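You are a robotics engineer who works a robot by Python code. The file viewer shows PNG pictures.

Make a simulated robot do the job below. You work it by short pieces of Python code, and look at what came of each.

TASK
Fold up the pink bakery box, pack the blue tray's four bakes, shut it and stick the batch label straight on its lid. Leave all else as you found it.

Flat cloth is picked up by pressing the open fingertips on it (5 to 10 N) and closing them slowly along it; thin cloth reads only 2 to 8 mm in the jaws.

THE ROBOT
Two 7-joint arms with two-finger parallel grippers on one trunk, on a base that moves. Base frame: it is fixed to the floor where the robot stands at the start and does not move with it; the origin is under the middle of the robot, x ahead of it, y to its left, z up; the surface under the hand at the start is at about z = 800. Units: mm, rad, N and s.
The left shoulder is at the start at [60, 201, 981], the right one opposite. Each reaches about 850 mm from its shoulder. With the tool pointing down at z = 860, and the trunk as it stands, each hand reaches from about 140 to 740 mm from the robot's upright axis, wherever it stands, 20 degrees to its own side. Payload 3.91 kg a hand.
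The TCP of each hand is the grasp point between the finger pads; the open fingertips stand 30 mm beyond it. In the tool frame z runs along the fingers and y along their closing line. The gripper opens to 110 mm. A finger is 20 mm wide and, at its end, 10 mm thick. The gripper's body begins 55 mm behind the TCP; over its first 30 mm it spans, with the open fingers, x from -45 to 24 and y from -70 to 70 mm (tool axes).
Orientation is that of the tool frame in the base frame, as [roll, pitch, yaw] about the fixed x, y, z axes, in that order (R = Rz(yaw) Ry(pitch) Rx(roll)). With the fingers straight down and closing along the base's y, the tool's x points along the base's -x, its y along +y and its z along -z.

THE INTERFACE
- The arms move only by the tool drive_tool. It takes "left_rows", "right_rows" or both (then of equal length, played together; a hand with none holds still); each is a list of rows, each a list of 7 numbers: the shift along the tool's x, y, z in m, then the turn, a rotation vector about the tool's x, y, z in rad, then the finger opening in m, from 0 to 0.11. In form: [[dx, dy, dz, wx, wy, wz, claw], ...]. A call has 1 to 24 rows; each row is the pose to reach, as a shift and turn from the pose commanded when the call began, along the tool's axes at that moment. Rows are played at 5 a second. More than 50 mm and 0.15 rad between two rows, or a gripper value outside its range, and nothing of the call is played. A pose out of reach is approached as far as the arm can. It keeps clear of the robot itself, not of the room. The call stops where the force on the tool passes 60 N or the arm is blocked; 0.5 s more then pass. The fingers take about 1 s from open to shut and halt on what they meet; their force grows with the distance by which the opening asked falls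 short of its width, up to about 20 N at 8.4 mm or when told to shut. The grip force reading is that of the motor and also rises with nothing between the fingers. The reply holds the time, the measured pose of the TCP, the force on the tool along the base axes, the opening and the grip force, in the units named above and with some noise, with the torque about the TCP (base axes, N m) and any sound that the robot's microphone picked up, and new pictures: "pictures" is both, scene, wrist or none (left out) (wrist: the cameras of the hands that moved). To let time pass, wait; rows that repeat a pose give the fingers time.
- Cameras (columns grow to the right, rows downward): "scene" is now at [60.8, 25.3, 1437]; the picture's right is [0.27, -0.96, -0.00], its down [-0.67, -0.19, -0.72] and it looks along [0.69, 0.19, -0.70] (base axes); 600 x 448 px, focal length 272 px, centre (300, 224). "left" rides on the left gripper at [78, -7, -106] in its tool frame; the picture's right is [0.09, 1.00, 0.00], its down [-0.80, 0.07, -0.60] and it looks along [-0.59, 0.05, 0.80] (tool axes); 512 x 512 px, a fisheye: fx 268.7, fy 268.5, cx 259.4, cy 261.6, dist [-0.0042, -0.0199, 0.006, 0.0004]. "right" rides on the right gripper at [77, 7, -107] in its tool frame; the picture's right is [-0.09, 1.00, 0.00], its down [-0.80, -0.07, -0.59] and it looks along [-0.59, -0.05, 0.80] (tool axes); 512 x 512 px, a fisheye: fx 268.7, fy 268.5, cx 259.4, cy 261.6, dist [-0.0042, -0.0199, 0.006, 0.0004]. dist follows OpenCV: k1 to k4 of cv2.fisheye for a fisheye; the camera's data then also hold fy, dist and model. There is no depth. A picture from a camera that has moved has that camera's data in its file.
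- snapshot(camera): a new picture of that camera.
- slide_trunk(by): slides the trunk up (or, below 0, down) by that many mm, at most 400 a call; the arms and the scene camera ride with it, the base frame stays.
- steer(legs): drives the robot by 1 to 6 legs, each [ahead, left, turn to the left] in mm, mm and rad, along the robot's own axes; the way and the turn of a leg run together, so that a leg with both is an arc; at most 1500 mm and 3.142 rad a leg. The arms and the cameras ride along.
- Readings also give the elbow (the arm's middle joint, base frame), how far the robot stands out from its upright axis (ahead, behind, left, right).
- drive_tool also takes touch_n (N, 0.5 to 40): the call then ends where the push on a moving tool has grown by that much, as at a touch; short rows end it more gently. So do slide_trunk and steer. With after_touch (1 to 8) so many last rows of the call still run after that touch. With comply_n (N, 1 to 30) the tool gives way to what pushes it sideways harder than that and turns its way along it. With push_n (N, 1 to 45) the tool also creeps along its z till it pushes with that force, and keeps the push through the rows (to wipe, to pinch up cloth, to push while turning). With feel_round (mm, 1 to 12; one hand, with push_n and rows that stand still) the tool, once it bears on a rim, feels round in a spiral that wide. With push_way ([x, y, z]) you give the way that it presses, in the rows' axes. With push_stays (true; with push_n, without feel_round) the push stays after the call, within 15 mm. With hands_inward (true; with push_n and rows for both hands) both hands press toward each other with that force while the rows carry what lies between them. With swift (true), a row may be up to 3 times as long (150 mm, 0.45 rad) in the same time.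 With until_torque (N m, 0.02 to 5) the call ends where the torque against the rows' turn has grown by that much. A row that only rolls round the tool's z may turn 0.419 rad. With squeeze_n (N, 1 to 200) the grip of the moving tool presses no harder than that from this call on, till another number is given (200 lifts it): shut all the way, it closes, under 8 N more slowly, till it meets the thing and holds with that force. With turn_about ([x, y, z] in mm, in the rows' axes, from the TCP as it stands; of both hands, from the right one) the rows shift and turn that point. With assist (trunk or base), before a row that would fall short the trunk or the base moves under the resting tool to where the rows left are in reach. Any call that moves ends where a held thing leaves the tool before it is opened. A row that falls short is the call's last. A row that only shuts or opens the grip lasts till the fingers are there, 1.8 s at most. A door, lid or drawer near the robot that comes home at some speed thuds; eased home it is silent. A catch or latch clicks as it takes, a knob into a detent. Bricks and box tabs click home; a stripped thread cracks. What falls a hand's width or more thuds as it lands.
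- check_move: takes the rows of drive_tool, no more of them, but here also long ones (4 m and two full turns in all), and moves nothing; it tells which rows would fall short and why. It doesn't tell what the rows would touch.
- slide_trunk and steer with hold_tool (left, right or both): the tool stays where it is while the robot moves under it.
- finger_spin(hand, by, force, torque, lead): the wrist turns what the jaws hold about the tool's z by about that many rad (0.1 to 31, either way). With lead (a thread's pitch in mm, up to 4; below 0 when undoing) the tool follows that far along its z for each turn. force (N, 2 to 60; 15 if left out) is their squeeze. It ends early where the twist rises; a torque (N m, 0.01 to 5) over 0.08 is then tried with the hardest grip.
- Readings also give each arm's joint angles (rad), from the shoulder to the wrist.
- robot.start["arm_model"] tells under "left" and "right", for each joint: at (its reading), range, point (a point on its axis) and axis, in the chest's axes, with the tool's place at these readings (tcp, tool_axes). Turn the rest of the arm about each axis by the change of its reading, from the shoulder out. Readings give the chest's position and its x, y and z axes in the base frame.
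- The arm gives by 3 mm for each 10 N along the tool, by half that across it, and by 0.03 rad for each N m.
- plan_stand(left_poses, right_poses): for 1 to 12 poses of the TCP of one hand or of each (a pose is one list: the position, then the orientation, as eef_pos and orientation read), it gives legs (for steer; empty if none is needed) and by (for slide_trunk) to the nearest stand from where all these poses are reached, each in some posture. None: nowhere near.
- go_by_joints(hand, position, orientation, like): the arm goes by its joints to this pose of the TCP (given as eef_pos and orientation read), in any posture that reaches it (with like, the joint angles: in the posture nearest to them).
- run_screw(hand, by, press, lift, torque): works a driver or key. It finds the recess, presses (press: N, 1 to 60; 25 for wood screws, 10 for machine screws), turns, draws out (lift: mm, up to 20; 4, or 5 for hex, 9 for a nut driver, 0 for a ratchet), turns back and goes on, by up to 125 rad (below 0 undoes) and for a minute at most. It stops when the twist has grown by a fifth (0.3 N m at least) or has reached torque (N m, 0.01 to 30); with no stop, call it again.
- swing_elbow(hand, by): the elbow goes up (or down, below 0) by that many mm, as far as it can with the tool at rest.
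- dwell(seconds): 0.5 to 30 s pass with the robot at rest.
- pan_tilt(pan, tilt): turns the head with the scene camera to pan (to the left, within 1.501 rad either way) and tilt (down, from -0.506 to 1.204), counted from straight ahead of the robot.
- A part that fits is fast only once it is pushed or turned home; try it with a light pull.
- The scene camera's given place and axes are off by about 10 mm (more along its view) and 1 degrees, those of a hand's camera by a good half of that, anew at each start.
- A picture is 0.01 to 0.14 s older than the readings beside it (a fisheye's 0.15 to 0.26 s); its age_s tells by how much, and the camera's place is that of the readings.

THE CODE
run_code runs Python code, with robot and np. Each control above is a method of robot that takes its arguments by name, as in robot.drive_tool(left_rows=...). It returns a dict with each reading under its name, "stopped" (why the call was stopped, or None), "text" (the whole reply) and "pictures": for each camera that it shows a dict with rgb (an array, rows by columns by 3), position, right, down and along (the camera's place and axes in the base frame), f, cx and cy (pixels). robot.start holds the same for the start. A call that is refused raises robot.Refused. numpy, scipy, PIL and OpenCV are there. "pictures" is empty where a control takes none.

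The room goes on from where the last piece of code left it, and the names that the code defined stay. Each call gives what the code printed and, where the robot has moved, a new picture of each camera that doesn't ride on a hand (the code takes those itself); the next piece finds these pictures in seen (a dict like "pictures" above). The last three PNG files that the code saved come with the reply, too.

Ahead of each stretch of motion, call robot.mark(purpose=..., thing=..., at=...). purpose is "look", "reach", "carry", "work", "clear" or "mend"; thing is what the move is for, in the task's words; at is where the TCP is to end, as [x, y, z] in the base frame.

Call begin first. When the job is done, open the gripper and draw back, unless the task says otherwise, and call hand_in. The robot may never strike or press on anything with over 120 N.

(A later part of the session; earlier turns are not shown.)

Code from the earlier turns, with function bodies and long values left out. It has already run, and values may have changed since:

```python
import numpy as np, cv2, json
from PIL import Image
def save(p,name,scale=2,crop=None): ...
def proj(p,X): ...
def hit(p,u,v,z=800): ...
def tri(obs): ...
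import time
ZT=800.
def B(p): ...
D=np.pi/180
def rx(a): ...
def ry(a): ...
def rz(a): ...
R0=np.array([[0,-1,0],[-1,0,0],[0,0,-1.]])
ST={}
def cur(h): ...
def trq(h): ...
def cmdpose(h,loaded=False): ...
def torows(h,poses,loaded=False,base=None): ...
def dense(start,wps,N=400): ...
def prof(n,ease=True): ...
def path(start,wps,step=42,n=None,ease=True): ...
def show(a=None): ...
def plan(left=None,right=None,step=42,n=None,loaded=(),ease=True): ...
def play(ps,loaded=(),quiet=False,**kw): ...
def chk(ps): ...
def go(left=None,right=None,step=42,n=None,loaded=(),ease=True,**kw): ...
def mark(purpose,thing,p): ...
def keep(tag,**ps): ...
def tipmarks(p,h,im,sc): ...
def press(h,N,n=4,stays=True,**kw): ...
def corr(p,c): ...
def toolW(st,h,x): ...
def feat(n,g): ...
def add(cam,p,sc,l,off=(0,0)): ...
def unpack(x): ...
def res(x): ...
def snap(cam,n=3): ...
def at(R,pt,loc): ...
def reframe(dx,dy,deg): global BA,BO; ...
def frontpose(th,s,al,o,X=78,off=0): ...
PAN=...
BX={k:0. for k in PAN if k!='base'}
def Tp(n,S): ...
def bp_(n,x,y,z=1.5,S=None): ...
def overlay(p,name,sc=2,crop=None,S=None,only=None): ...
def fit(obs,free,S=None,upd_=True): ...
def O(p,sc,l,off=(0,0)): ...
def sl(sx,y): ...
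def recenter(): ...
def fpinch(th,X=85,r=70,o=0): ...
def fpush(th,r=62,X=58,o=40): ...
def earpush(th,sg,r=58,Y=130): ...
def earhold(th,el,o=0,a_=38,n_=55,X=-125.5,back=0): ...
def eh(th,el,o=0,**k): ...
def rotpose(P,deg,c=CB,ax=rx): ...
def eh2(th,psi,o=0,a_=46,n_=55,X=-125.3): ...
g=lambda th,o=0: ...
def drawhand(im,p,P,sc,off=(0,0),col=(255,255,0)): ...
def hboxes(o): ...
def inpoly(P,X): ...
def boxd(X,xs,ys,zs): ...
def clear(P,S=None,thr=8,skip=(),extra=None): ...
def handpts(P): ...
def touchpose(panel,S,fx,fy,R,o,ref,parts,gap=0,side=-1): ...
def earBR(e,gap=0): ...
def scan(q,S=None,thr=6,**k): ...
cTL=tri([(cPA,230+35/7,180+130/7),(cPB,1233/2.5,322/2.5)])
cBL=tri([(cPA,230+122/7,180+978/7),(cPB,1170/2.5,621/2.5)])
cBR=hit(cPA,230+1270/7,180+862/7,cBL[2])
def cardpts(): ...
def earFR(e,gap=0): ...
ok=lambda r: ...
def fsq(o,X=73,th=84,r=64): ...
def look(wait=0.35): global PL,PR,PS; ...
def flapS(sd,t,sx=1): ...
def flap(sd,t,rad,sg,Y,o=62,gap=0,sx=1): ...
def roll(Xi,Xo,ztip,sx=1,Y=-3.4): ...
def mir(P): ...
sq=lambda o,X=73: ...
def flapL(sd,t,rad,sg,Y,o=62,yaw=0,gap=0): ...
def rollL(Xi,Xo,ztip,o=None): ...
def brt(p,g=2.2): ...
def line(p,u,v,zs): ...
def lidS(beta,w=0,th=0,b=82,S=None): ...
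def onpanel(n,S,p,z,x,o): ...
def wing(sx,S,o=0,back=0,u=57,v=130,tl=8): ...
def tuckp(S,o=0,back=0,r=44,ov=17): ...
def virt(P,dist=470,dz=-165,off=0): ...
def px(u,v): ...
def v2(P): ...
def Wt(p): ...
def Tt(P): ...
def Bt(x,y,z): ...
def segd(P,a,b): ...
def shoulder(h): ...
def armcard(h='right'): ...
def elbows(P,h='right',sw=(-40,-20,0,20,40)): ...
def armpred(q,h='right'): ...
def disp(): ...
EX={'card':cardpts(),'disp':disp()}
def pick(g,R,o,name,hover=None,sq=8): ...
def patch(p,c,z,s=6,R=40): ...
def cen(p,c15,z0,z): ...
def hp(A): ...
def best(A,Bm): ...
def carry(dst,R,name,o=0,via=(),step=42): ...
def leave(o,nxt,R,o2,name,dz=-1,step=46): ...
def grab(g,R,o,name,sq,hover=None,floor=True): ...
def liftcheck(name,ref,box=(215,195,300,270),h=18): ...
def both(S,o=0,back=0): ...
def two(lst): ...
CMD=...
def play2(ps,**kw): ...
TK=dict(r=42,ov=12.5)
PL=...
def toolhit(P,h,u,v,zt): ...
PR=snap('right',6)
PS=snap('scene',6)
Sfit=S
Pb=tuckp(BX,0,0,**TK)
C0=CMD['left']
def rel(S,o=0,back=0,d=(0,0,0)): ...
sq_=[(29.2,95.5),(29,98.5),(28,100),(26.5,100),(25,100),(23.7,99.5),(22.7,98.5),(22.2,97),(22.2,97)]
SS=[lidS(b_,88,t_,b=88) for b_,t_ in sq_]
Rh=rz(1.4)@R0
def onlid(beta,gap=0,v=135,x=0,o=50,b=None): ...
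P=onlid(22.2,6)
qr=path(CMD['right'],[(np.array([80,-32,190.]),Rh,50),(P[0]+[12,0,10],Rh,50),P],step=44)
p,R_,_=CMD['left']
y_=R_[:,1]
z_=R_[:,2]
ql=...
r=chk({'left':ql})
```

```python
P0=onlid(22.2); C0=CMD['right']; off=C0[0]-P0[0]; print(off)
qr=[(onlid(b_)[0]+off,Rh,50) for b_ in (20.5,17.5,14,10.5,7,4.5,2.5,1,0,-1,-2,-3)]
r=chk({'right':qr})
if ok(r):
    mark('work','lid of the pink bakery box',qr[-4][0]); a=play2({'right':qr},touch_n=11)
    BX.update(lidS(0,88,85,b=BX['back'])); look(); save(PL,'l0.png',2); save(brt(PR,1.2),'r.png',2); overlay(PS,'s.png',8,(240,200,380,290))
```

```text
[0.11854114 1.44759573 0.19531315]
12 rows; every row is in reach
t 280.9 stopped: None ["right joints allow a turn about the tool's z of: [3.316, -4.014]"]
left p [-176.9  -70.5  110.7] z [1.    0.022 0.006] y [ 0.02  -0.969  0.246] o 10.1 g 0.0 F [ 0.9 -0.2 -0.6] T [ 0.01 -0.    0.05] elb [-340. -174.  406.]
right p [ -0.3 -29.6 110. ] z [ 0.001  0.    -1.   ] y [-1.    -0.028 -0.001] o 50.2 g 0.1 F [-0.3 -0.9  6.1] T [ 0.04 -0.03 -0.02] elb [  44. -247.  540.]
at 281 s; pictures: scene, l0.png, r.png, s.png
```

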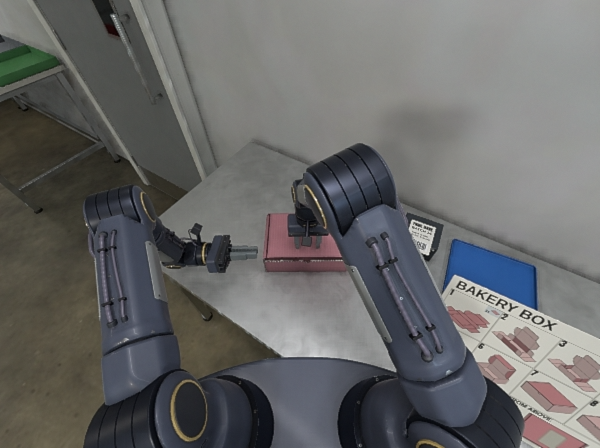

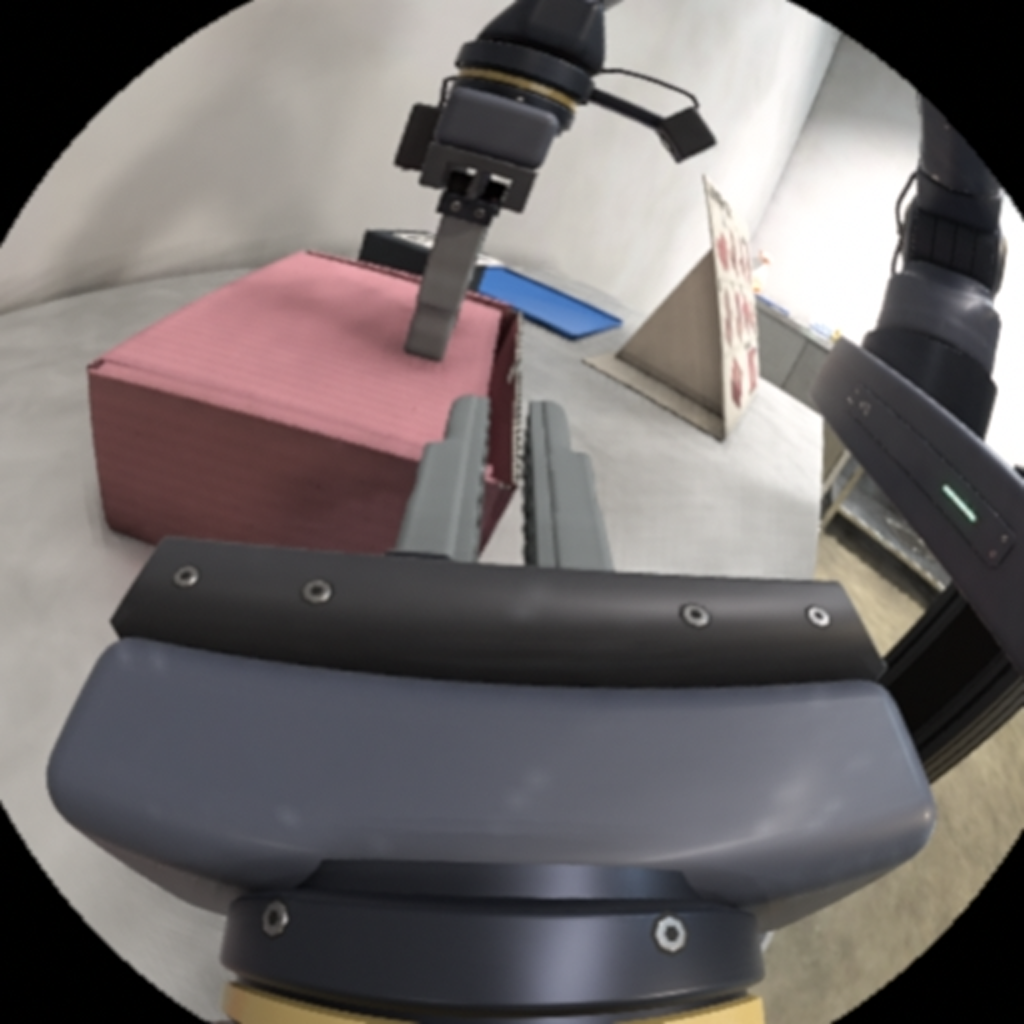

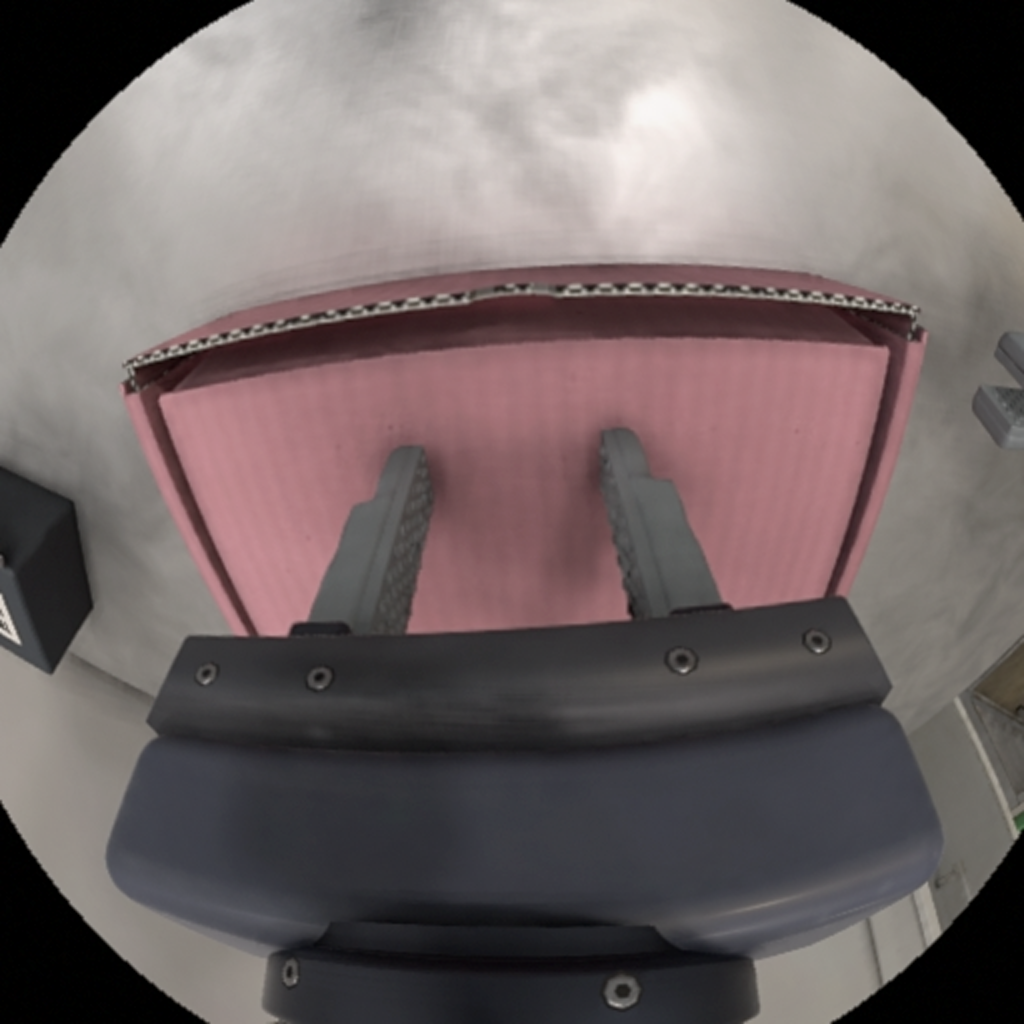

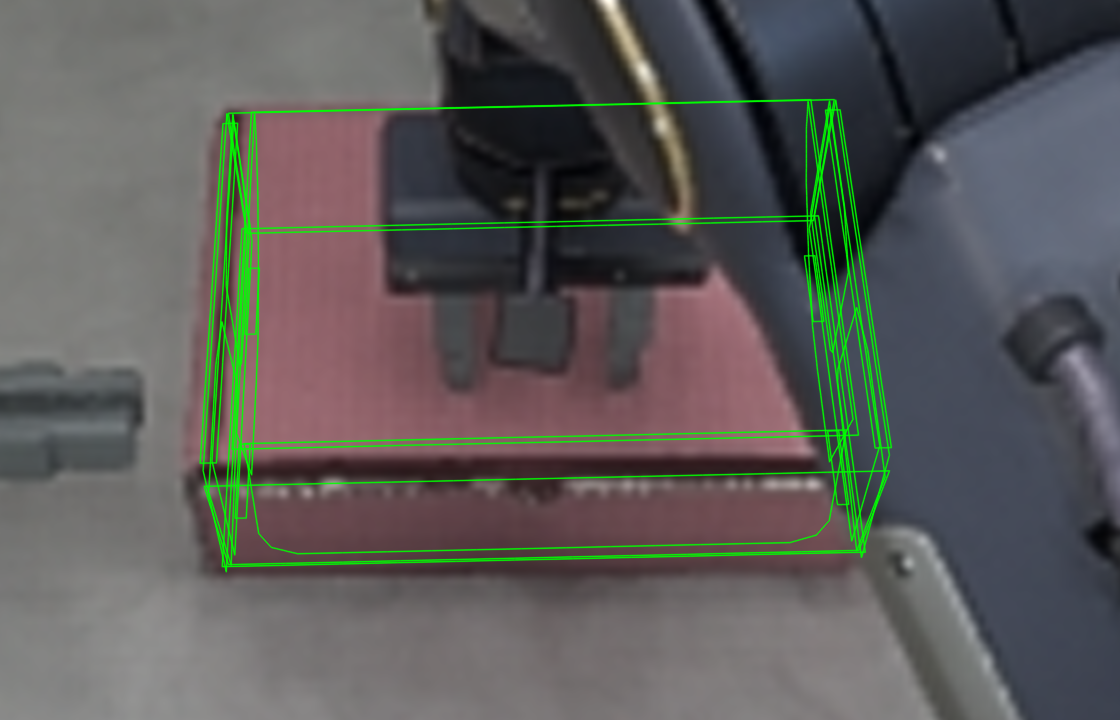

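```python
PLp=PL
p,R_,_=CMD['right']
qr=[(p+[0,0,4],Rh,50)]+path((p+[0,0,4],Rh,50),[(p+[6,2,34],Rh,50),(np.array([70,-5,190.]),Rh,50),(np.array([150,22,205.]),Rh,50)],step=44); qr+=[qr[-1]]
r=chk({'right':qr})
if ok(r):
    mark('clear','lid of the pink bakery box',qr[-1][0]); a=play2({'right':qr})
    time.sleep(1.5); look(); 
    Image.fromarray(np.hstack([cv2.resize(P_['rgb'][110:290,35:290],None,fx=3,fy=3,interpolation=cv2.INTER_CUBIC) for P_ in (PLp,PL)])).save('l0.png'); save(brt(PR,1.2),'r.png',2); overlay(PS,'s.png',8,(240,200,380,290))
```

```text
9 rows; every row is in reach
t 282.9 stopped: None ["right joints allow a turn about the tool's z of: [3.491, -3.491]"]
left p [-174.1  -71.1  110.4] z [1.    0.026 0.005] y [ 0.024 -0.969  0.244] o 10.1 g 0.2 F [-0.2 -0.1 -0.7] T [-0.03 -0.03 -0.02] elb [-340. -175.  408.]
right p [152.   21.1 203.5] z [-0.005 -0.003 -1.   ] y [-1.    -0.03   0.005] o 50.3 g 0.0 F [ 0.4 -0.2  0. ] T [-0.02  0.02  0.02] elb [ 139. -240.  581.]
at 283 s; pictures: scene, l0.png, r.png, s.png
```

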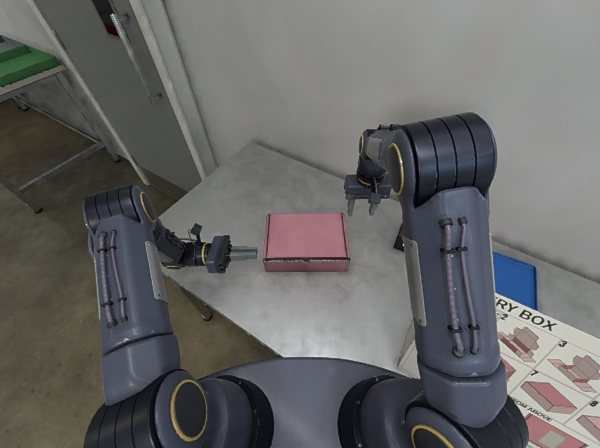

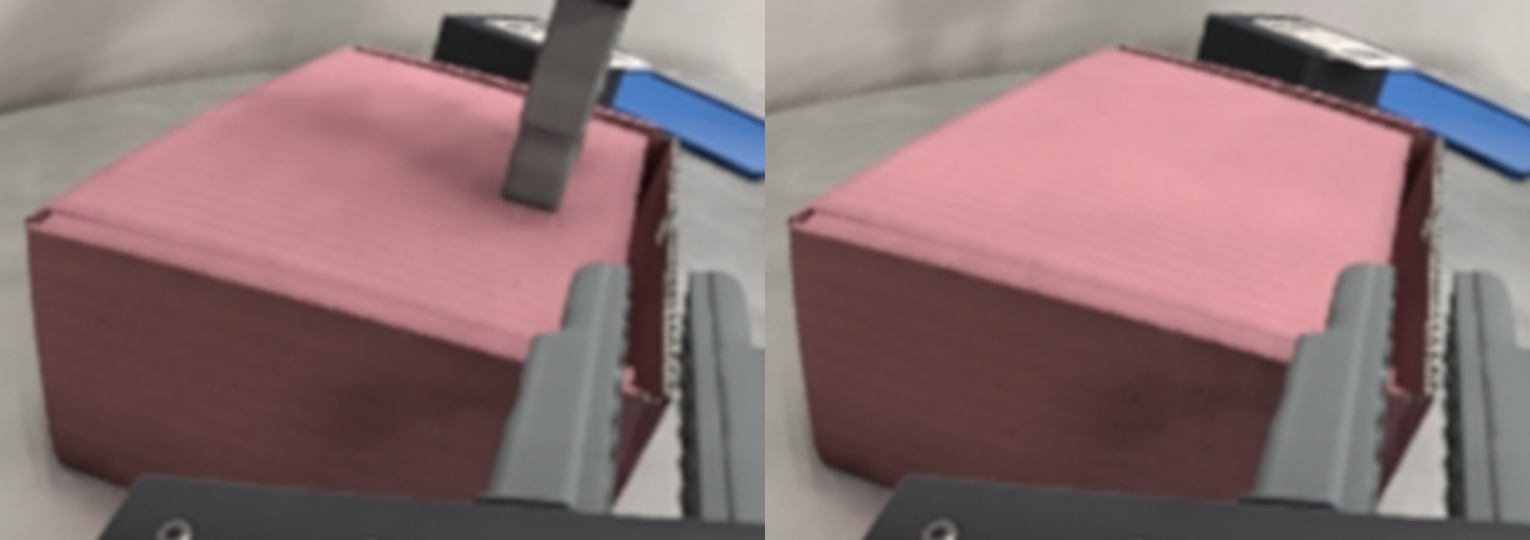

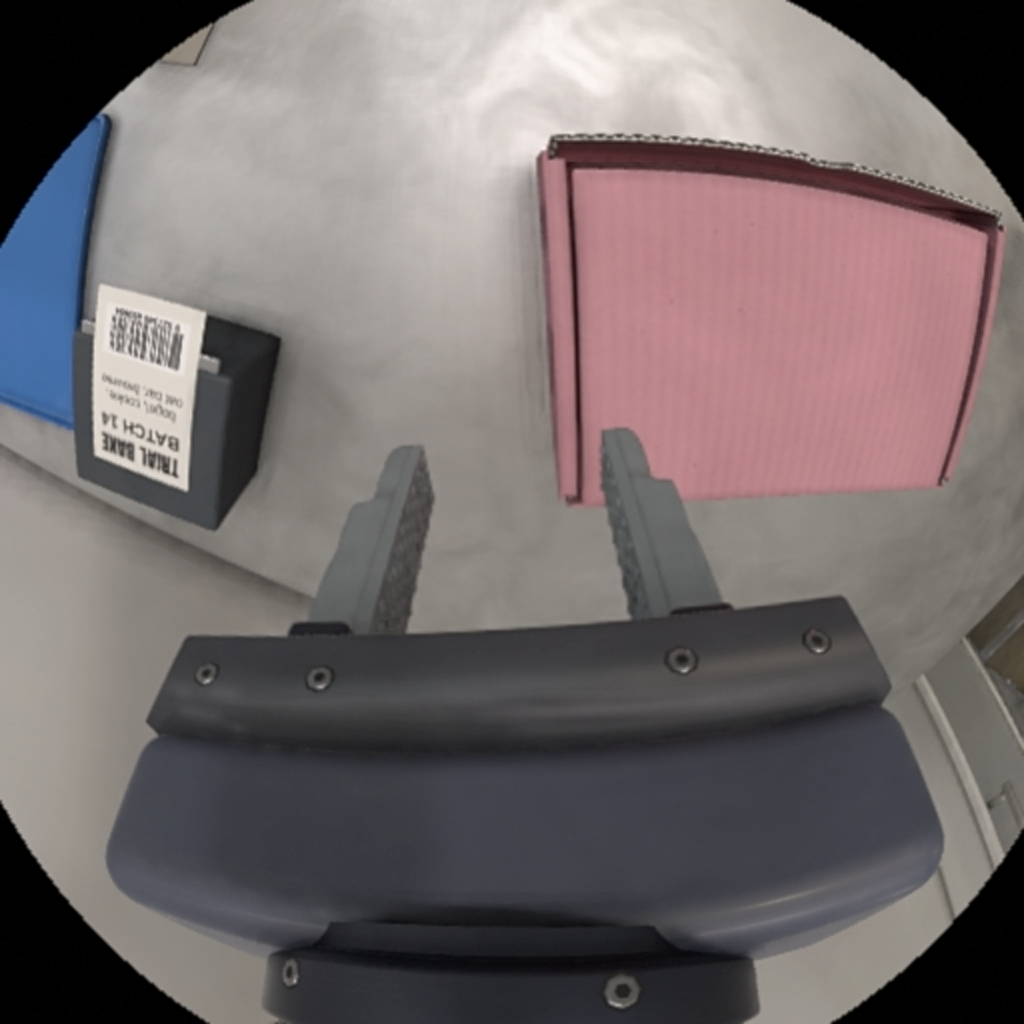

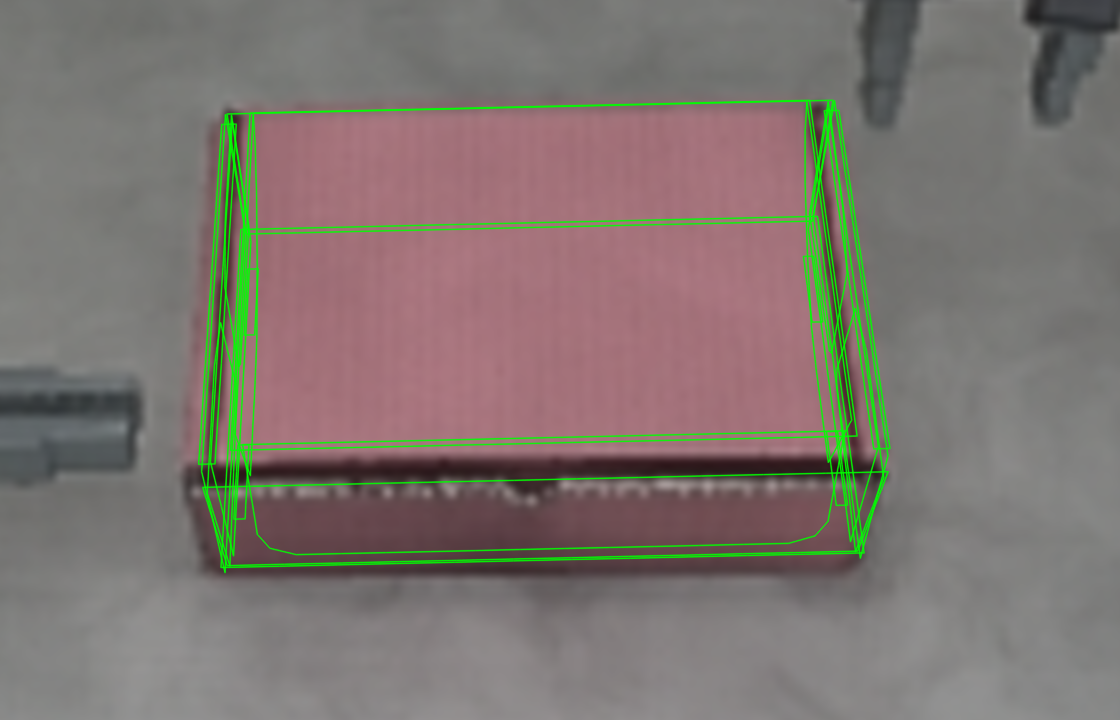

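```python
look(); show()
save(PS,'s.png',2); save(PR,'r.png',2); save(PL,'l.png',2)
print(BX); print(ST['left_joints'] if 'left_joints' in ST else ST.keys())
```

```text
left p [-174.1  -71.1  110.4] z [1.    0.026 0.005] y [ 0.024 -0.969  0.244] o 10.1 g 0.2 F [-0.2 -0.1 -0.7] T [-0.03 -0.03 -0.02] elb [-340. -175.  408.]
right p [152.   21.1 203.5] z [-0.005 -0.003 -1.   ] y [-1.    -0.03   0.005] o 50.3 g 0.0 F [ 0.4 -0.2  0. ] T [-0.02  0.02  0.02] elb [ 139. -240.  581.]
{'front': np.float64(83.3216411097138), 'back': 88, 'lid': 92, 'tuck': 85, 'wingL': 88, 'earFL': 90, 'earBL': 90, 'sideL': 90, 'ridgeL': 90, 'innerL': 90, 'wingR': 88, 'earFR': 90, 'earBR': 90, 'sideR': 90, 'ridgeR': 90, 'innerR': 90, 'x': np.float64(-0.8400362182015746), 'y': 10.5, 'yaw': np.float64(1.399567085857507), 'z': np.float64(3.4865000726817934), 'pitch': 0, 'roll': 0}
dict_keys(['stopped', 'time', 'left_eef_pos', 'left_orientation', 'left_ft_force', 'left_torque', 'left_opening', 'left_grasp_force', 'left_joint angles', 'left_elbow', 'right_eef_pos', 'right_orientation', 'right_ft_force', 'right_torque', 'right_opening', 'right_grasp_force', 'right_joint angles', 'right_elbow', 'trunk travel left (down, up)', 'robot x, y, heading', 'stands out', 'chest position', 'chest axes', 'head pan, tilt', "left joints allow a turn about the tool's z of", "right joints allow a turn about the tool's z of", 'left_mean force', 'left_still pressing with', 'right_mean force', 'stopped in row 11 (right hand)', 'right_still pressing with', 'stopped in row 7 (left hand)', 'stopped in row 2 (right hand)', 'stopped in row 7 (right hand)', 'heard', 'stopped in row 5 (right hand)'])
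at 283 s; pictures: s.png, r.png, l.png
```

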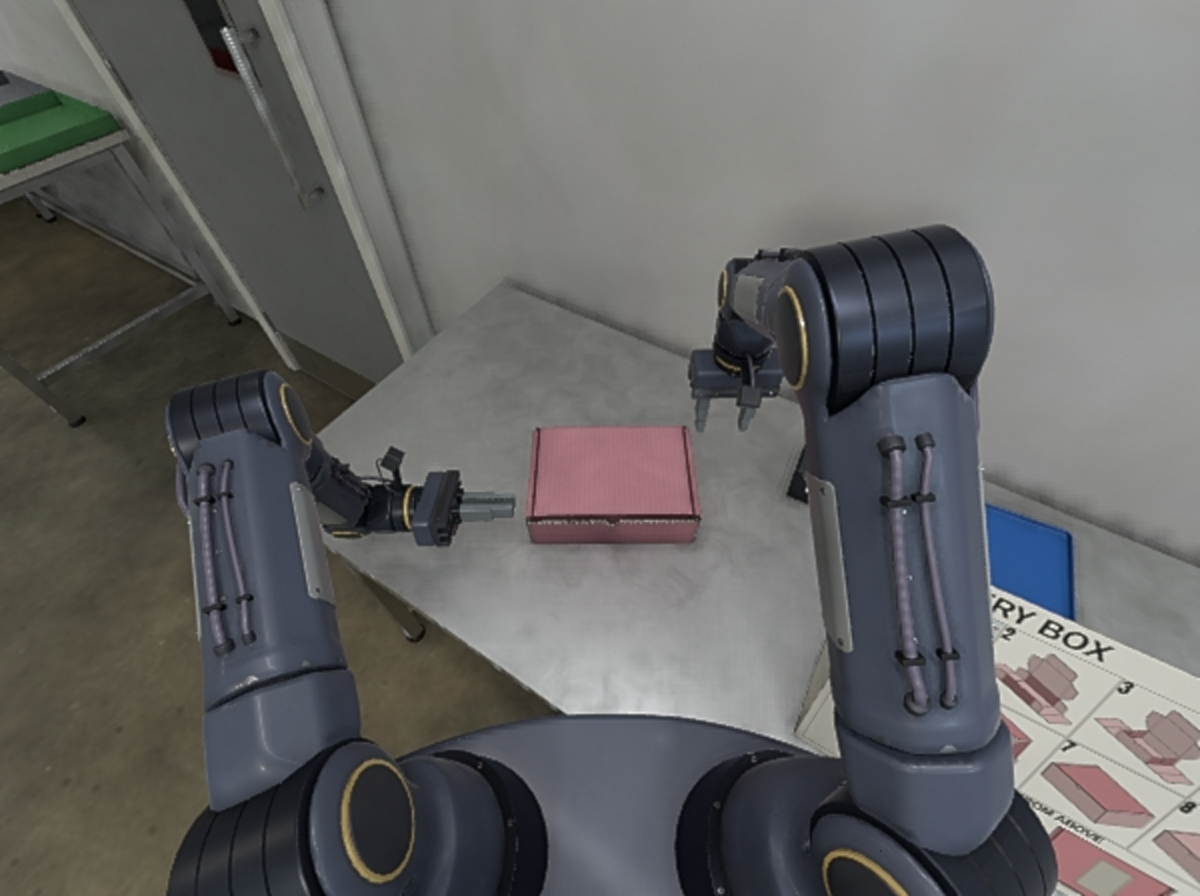

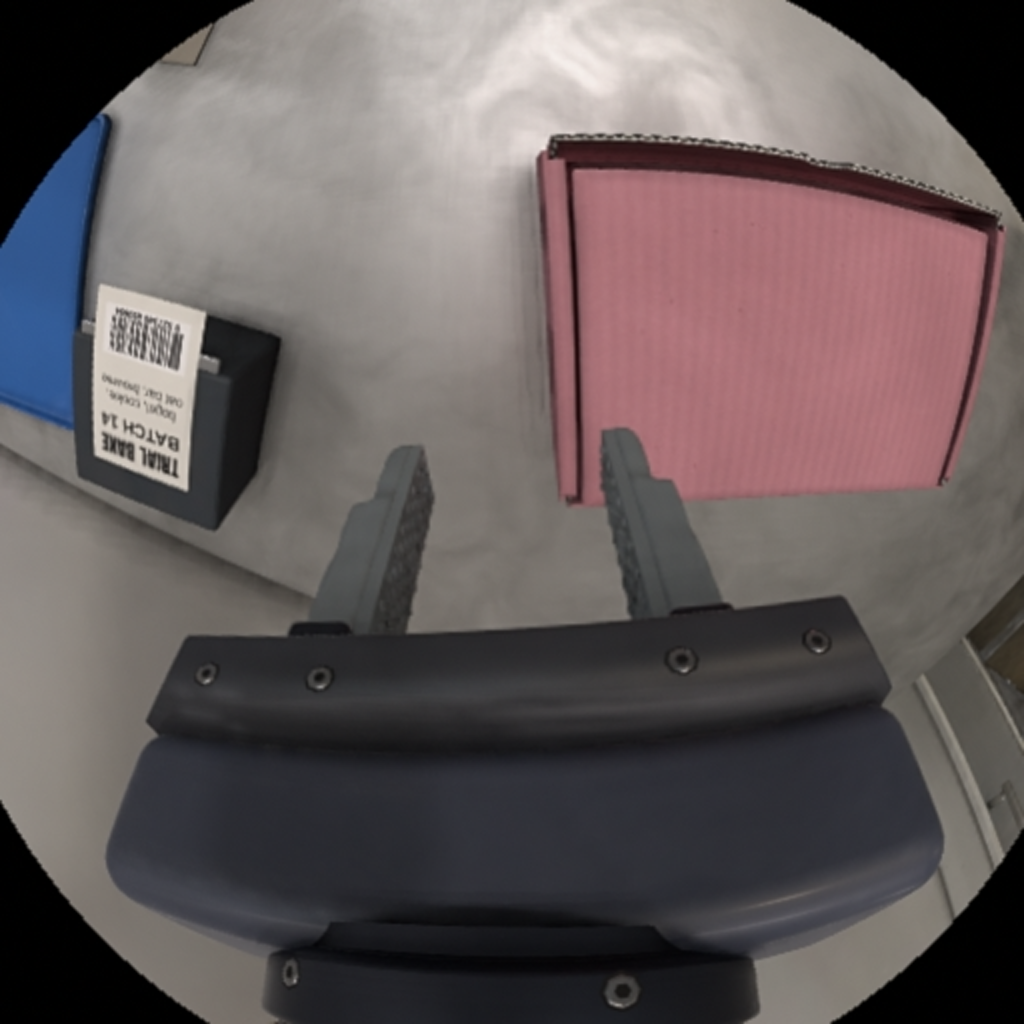

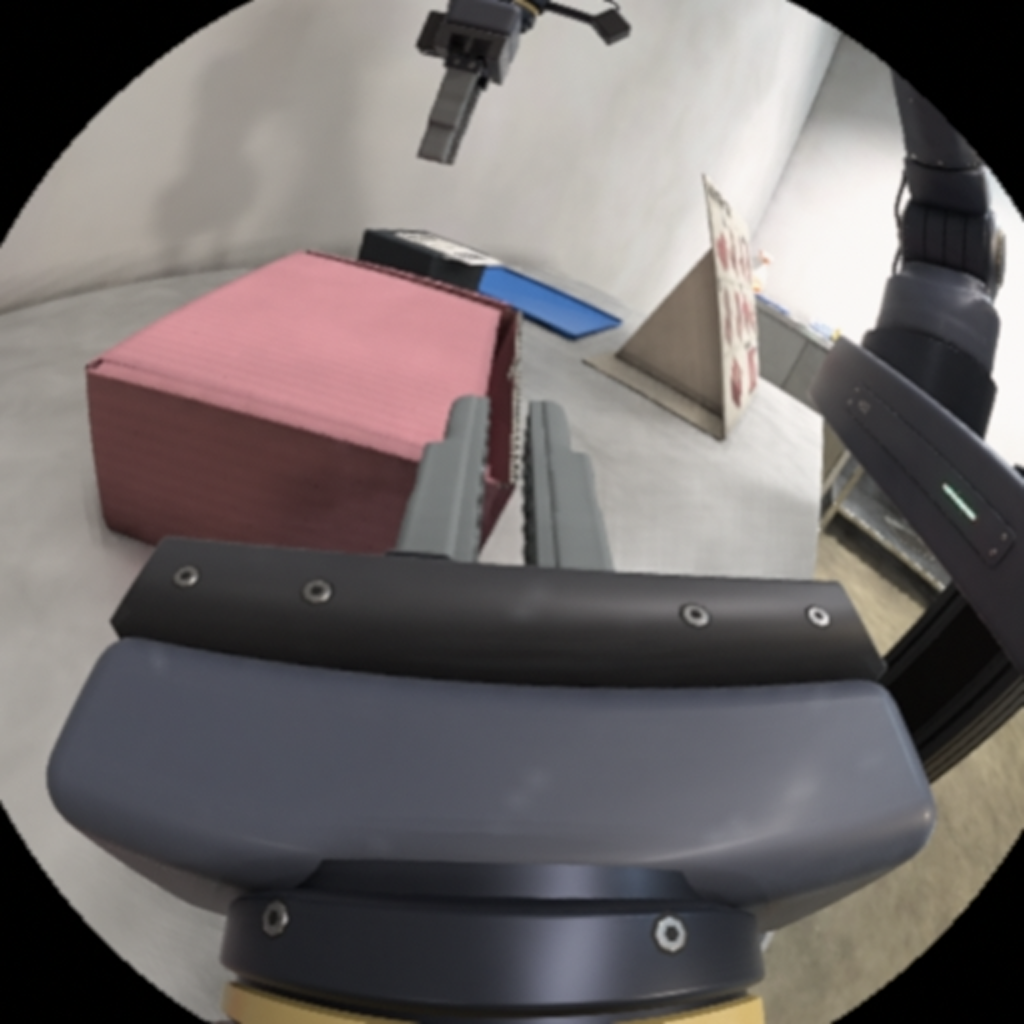

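```python
PR0,PL0,PS0=PR,PL,PS
c0=Wt((335,465,68))
ims=[]
for nm in ['PR0','PRm','PRb','PRe','PL0']:
    p=globals()[nm]; u=proj(p,c0); print(nm,B(p['position']).round(),u.round())
    x0=int(np.clip(u[0]-70,0,512-140)); y0=int(np.clip(u[1]-70,0,512-140)); print('  off',x0,y0)
    ims.append(cv2.resize(p['rgb'][y0:y0+140,x0:x0+140],None,fx=5,fy=5,interpolation=cv2.INTER_CUBIC))
Image.fromarray(np.hstack(ims[:2])).save('a.png'); Image.fromarray(np.hstack(ims[2:4])).save('b.png'); Image.fromarray(ims[4]).save('c.png')
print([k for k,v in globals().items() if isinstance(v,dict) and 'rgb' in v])
```

```text
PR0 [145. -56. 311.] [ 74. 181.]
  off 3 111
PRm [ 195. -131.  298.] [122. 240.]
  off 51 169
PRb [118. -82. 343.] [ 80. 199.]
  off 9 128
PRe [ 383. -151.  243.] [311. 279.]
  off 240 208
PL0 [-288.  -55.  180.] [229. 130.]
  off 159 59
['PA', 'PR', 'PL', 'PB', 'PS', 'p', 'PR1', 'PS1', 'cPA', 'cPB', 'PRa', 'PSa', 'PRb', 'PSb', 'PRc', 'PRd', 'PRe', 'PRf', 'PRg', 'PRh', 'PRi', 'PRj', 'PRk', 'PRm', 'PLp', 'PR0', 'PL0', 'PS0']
at 283 s; pictures: a.png, b.png, c.png
```

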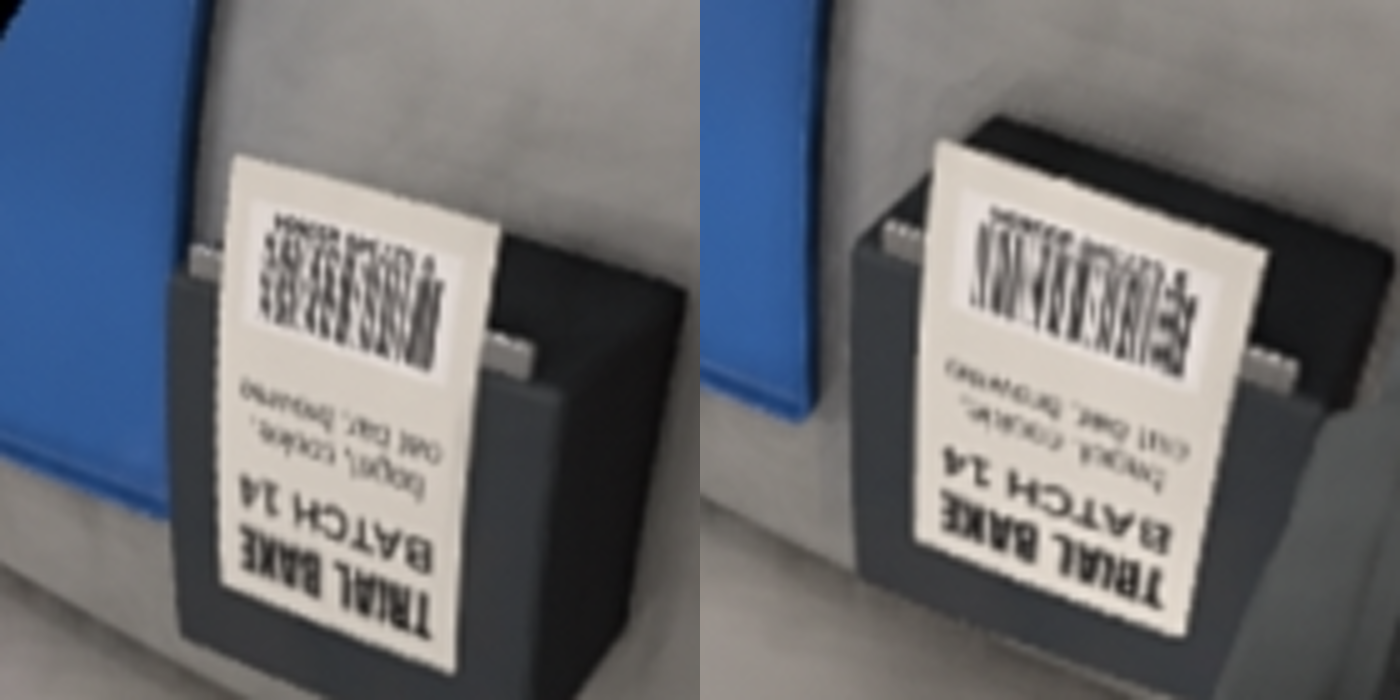

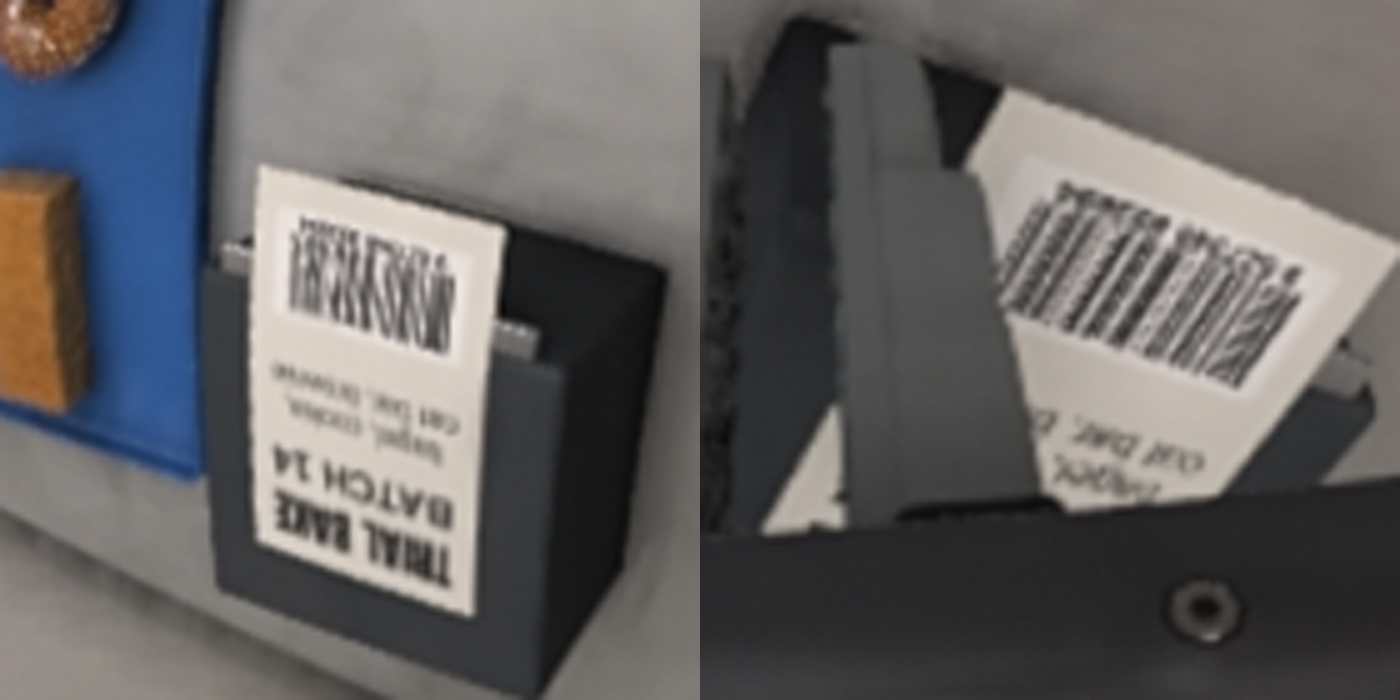

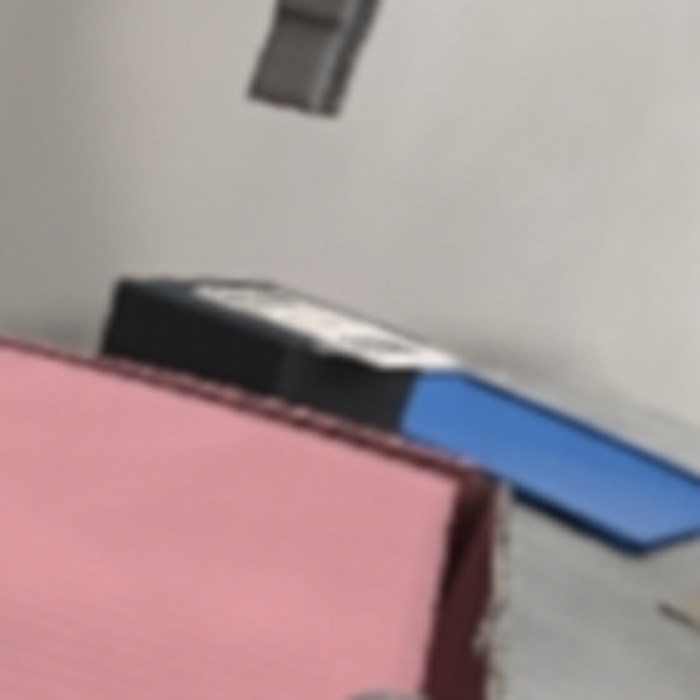

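```python
def px(nm,off,u,v,col=0): return (globals()[nm],off[0]+(u-700*col)/5,off[1]+v/5)
a0=lambda u,v:px('PR0',(3,111),u,v); am=lambda u,v:px('PRm',(51,169),u,v,1); ab=lambda u,v:px('PRb',(9,128),u,v); ae=lambda u,v:px('PRe',(240,208),u,v,1); al=lambda u,v:px('PL0',(159,59),u,v)
LC={'NR':[a0(232,153),am(937,139),ab(259,163),ae(1004,87),al(462,362)],
    'NL':[a0(501,224),am(1269,251),ab(506,227),ae(1402,239),al(378,368)],
    'FL':[a0(456,673),am(1187,637),ab(473,616),al(190,286)],
    'FR':[a0(221,583),am(914,540),ab(256,541)],
    'dTL':[a0(560,389),am(1322,400),ab(562,367),ae(1373,400)],
    'dTR':[a0(173,273),am(857,243),ab(207,265)],
    'dBL':[a0(686,288),am(1393,254),ab(667,268)],
    'barL':[a0(534,344),am(1299,356),ab(538,327),ae(1376,365)],
    'barR':[a0(191,245),am(884,222),ab(223,242)]}
LP={}
for k,o in LC.items():
    X=tri(o); LP[k]=B(X); print(k,B(X).round(1),[tuple((proj(p,X)-[u,v]).round(1)) for p,u,v in o])
print(np.linalg.norm(LP['NR']-LP['NL']),np.linalg.norm(LP['FR']-LP['FL']),np.linalg.norm(LP['NL']-LP['FL']),np.linalg.norm(LP['NR']-LP['FR']))
for z in (64,68,72,76):
    print(z,[B(hit(p,u,v,ZT+z))[:2].round(1) for p,u,v in [LC[k][0] for k in ('NL','NR','FR','FL')]])
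```

```text
NR [362.5 -57.4  76.5] [(np.float64(2.8), np.float64(-1.9)), (np.float64(-1.6), np.float64(1.9)), (np.float64(-2.0), np.float64(2.9)), (np.float64(1.7), np.float64(2.5)), (np.float64(1.4), np.float64(1.5))]
NL [295.6 -23.2  74.1] [(np.float64(4.3), np.float64(-2.2)), (np.float64(-1.6), np.float64(1.1)), (np.float64(-2.2), np.float64(2.4)), (np.float64(0.5), np.float64(2.3)), (np.float64(1.1), np.float64(1.1))]
FL [343.4  75.8  79.2] [(np.float64(2.9), np.float64(-1.1)), (np.float64(-0.6), np.float64(2.2)), (np.float64(-1.4), np.float64(1.8)), (np.float64(1.1), np.float64(1.1))]
FR [411.4  41.2  78.8] [(np.float64(2.0), np.float64(-2.0)), (np.float64(-0.5), np.float64(0.9)), (np.float64(-1.2), np.float64(1.0))]
dTL [293.7  13.7  70.9] [(np.float64(4.0), np.float64(-2.8)), (np.float64(-1.2), np.float64(0.7)), (np.float64(-2.1), np.float64(1.5)), (np.float64(-0.1), np.float64(0.6))]
dTR [394.5 -37.4  73.5] [(np.float64(2.6), np.float64(-2.9)), (np.float64(-0.7), np.float64(0.8)), (np.float64(-1.6), np.float64(1.9))]
dBL [292.   13.3   5.3] [(np.float64(3.3), np.float64(-2.1)), (np.float64(-0.7), np.float64(0.4)), (np.float64(-2.2), np.float64(1.5))]
barL [295.7   2.3  72.8] [(np.float64(4.0), np.float64(-3.1)), (np.float64(-1.5), np.float64(1.4)), (np.float64(-2.2), np.float64(1.8)), (np.float64(0.2), np.float64(-0.3))]
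barR [382.4 -42.3  76.6] [(np.float64(2.7), np.float64(-3.0)), (np.float64(-0.9), np.float64(1.0)), (np.float64(-1.5), np.float64(1.8))]
75.14551669637092 76.32359090665938 110.07432573128038 110.09868575787252
64 [array([307.9, -20.7]), array([379.3, -56.6]), array([434.1,  49.7]), array([361.8,  85.6])]
68 [array([305.3, -21.3]), array([375.5, -56.6]), array([429.4,  48. ]), array([358.3,  83.3])]
72 [array([302.6, -21.9]), array([371.7, -56.6]), array([424.8,  46.3]), array([354.8,  81. ])]
76 [array([300. , -22.4]), array([368. , -56.6]), array([420.1,  44.6]), array([351.3,  78.7])]
at 283 s; pictures: none, as the robot has not moved
```

```python
print('foot corner',B(hit(PR0,195/2,65/2,ZT+2)).round(),B(hit(PL0,583/2,360/2,ZT+2)).round(),'front-left',B(hit(PL0,725/2,438/2,ZT)).round(),'strut foot',B(hit(PL0,617/2,355/2,ZT+3)).round(), B(hit(PL0,722/2,412/2,ZT+3)).round())
print(B(cBL).round(),B(cBR).round(),B(cTL).round(), {k:v.shape for k,v in EX.items()})
SH=dict(BX); SH.update(lid=92)
print([bp_('lid',*q,S=SH).round() for q in PAN['lid'][3]])
print(ST['left_joint angles'],ST['right_joint angles'])
print([ (j['range']) for j in robot.start['arm_model']['left']['joints']] if 'joints' in robot.start['arm_model']['left'] else robot.start['arm_model']['left'])
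```

```text
foot corner [ 330. -180.    2.] [ 338. -183.    2.] front-left [ 260. -362.    0.] strut foot [ 419. -241.    3.] [ 351. -389.    3.]
[ 226. -346.    4.] [ 587. -560.    4.] [ 309. -212.  257.] {'card': (2000, 3), 'disp': (243, 3)}
[array([-118.,   93.,   84.]), array([113.,  99.,  84.]), array([116., -61.,  84.]), array([-114.,  -67.,   84.])]
[0.316, 1.262, -0.339, 1.424, -1.929, -1.696, -2.585] [-0.513, 0.923, -0.681, 1.379, 0.215, 0.995, -0.093]
{'at': [0.72222, 0.01257, 0.03264, 1.62054, -0.27925, 1.29102, -0.64158], 'range': [[-2.25147, 2.25147], [-1.46608, 2.05949], [-2.56563, 2.56563], [0.03491, 2.6529], [-2.86234, 2.86234], [-2.00713, 2.00713], [-3.00197, 3.00197]], 'point': [[59.1, 146.1, -150.9], [59.0, 201.3, 0.3], [59.8, 236.8, 95.3], [61.8, 319.8, 316.9], [138.8, 377.2, 289.4], [302.2, 499.2, 231.0], [302.3, 499.2, 161.0]], 'axis': [[-0.001, 0.3428, 0.9394], [-0.6608, 0.7049, -0.2579], [-0.0084, -0.3505, -0.9365], [-0.6359, 0.7247, -0.2655], [-0.7704, -0.5751, 0.2753], [-0.5984, 0.8012, -0.0005], [-0.001, -0.0002, 1.0]], 'slides': [False, False, False, False, False, False, False], 'tcp': [302.4, 499.2, 26.0], 'tool_axes': [[-1.0, 0.0, -0.001], [0.0, 1.0, 0.0002], [0.001, 0.0002, -1.0]]}
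at 283 s; pictures: none, as the robot has not moved
```

```python
def handL(Ln,RL,phi,d=14,o=0,back=0,up=0,tilt=0):
    # Ln near-edge centre, RL label frame (right, axis, normal)
    zt=np.array([np.sin(phi*D),np.cos(phi*D),0]); yt=np.array([0,0,1.]); Rt=np.stack([np.cross(yt,zt),yt,zt],1)
    R=RL@rx(-tilt)@Rt; tip=np.array(Ln,float)+RL@np.array([0,d-back,up]); return (tip-30*R[:,2],R,o)
Ln=np.array([332,-40,72.]); RLd=rz(-26.7)
for phi in (0,15,25):
    for tilt in (5,10):
        print('phi',phi,'tilt',tilt)
        for nm,P in (('pre',handL(Ln,RLd,phi,o=30,back=35,up=3,tilt=tilt)),('grip',handL(Ln,RLd,phi,o=30,tilt=tilt))):
            print('  ',nm,P[0].round(),clear(P,SH,60,extra=EX,skip=[n for n in PAN if n not in('front','sideR','ridgeR')]),'arm',armpred([P],'left'))
for phi in (0,15,25):
    th=11; Lp=np.array([0.5,-42,84+114*np.sin(th*D)]); RLp=rz(1.4)@rx(-th)
    P=handL(Lp,RLp,phi,o=1); print('place',phi,P[0].round(),clear(P,SH,20),clear((P[0],P[1],10),SH,20))
    G=handL(Ln,RLd,phi,o=30,tilt=6); pre=handL(Ln,RLd,phi,o=30,back=35,up=3,tilt=6)
    w1=(np.array([-60,-130,150.]),rz(0)@np.array([[0,0,1],[1,0,0],[0,1,0.]]),20)
    w2=(np.array([200,-125,135.]),rz(-12)@pre[1],30)
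    q=path(CMD['left'],[w1,w2,pre,G,(G[0]+[-30,-50,50],G[1],0),(P[0]+[120,0,50],P[1],0),P],n=24)
    r=robot.check_move(left_rows=torows('left',q,base=CMD['left'])); print(r['text'])
```

```text
phi 0 tilt 5
   pre [309. -85.  78.] ['card:wj:3', 'disp:tip-:41', 'table:tip-:51', 'table:fing-:46', 'table:fbase-:50', 'table:body:24', 'table:wrist:50', 'table:wj:51'] arm 48
   grip [325. -54.  75.] ['card:wj:5', 'disp:tip-:10', 'table:tip-:48', 'table:fing-:43', 'table:fbase-:47', 'table:body:21', 'table:block:58', 'table:wrist:47', 'table:wj:48'] arm 52
phi 0 tilt 10
   pre [309. -85.  80.] ['card:wj:4', 'disp:tip-:43', 'table:tip-:51', 'table:fing-:48', 'table:fbase-:56', 'table:body:32'] arm 49
   grip [325. -54.  77.] ['card:wj:5', 'disp:tip-:11', 'table:tip-:48', 'table:fing-:45', 'table:fbase-:53', 'table:body:29', 'table:wrist:59'] arm 52
phi 15 tilt 5
   pre [303. -81.  78.] ['front:cam:30', 'sideR:cam:34', 'ridgeR:cam:37', 'disp:tip-:40', 'table:tip-:51', 'table:fing-:46', 'table:fbase-:49', 'table:body:23', 'table:wrist:49', 'table:wj:49'] arm 106
   grip [318. -50.  75.] ['front:cam:27', 'sideR:cam:27', 'ridgeR:cam:28', 'disp:tip-:10', 'table:tip-:48', 'table:fing-:43', 'table:fbase-:46', 'table:body:20', 'table:block:59', 'table:wrist:46', 'table:wj:46', 'table:cam:58'] arm 106
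phi 15 tilt 10
   pre [303. -81.  80.] ['front:cam:30', 'sideR:cam:34', 'ridgeR:cam:37', 'disp:tip-:41', 'table:tip-:51', 'table:fing-:48', 'table:fbase-:55', 'table:body:30', 'table:wrist:60'] arm 108
   grip [319. -49.  77.] ['front:cam:26', 'sideR:cam:27', 'ridgeR:cam:28', 'disp:tip-:10', 'table:tip-:48', 'table:fing-:45', 'table:fbase-:52', 'table:body:27', 'table:wrist:57'] arm 108
phi 25 tilt 5
   pre [299. -77.  77.] ['front:cam:5', 'sideR:cam:8', 'ridgeR:cam:11', 'disp:tip-:38', 'table:tip-:51', 'table:fing-:45', 'table:fbase-:48', 'table:body:22', 'table:wrist:48', 'table:wj:48', 'table:cam:59'] arm 140
   grip [315. -46.  74.] ['front:boom:28', 'sideR:cam:18', 'ridgeR:cam:19', 'disp:tip-:9', 'table:tip-:48', 'table:fing-:42', 'table:fbase-:45', 'table:body:19', 'table:block:58', 'table:wrist:45', 'table:wj:45', 'table:cam:56'] arm 139
phi 25 tilt 10
   pre [299. -77.  80.] ['front:cam:5', 'sideR:cam:8', 'ridgeR:cam:11', 'disp:tip-:39', 'table:tip-:51', 'table:fing-:47', 'table:fbase-:54', 'table:body:29', 'table:wrist:57'] arm 142
   grip [315. -46.  77.] ['front:boom:28', 'sideR:cam:18', 'ridgeR:cam:19', 'disp:tip-:10', 'table:tip-:48', 'table:fing-:44', 'table:fbase-:51', 'table:body:26', 'table:wrist:54', 'table:wj:60'] arm 141
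place 0 [  1. -58. 109.] ['front:fing-:11', 'lid:fing-:4', 'tuck:fing-:6'] ['front:fing-:6', 'lid:fing-:0', 'tuck:fing-:2']
every row is in reach
place 15 [ -7. -57. 109.] ['front:fing-:11', 'lid:fing-:4', 'tuck:fing-:6'] ['front:fing-:6', 'lid:fing-:-1', 'tuck:fing-:2']
every row is in reach
place 25 [-12. -55. 108.] ['front:fing-:11', 'lid:fing-:3', 'tuck:fing-:6'] ['front:fing-:6', 'lid:fing-:-1', 'tuck:fing-:2']
every row is in reach
at 283 s; pictures: scene
```

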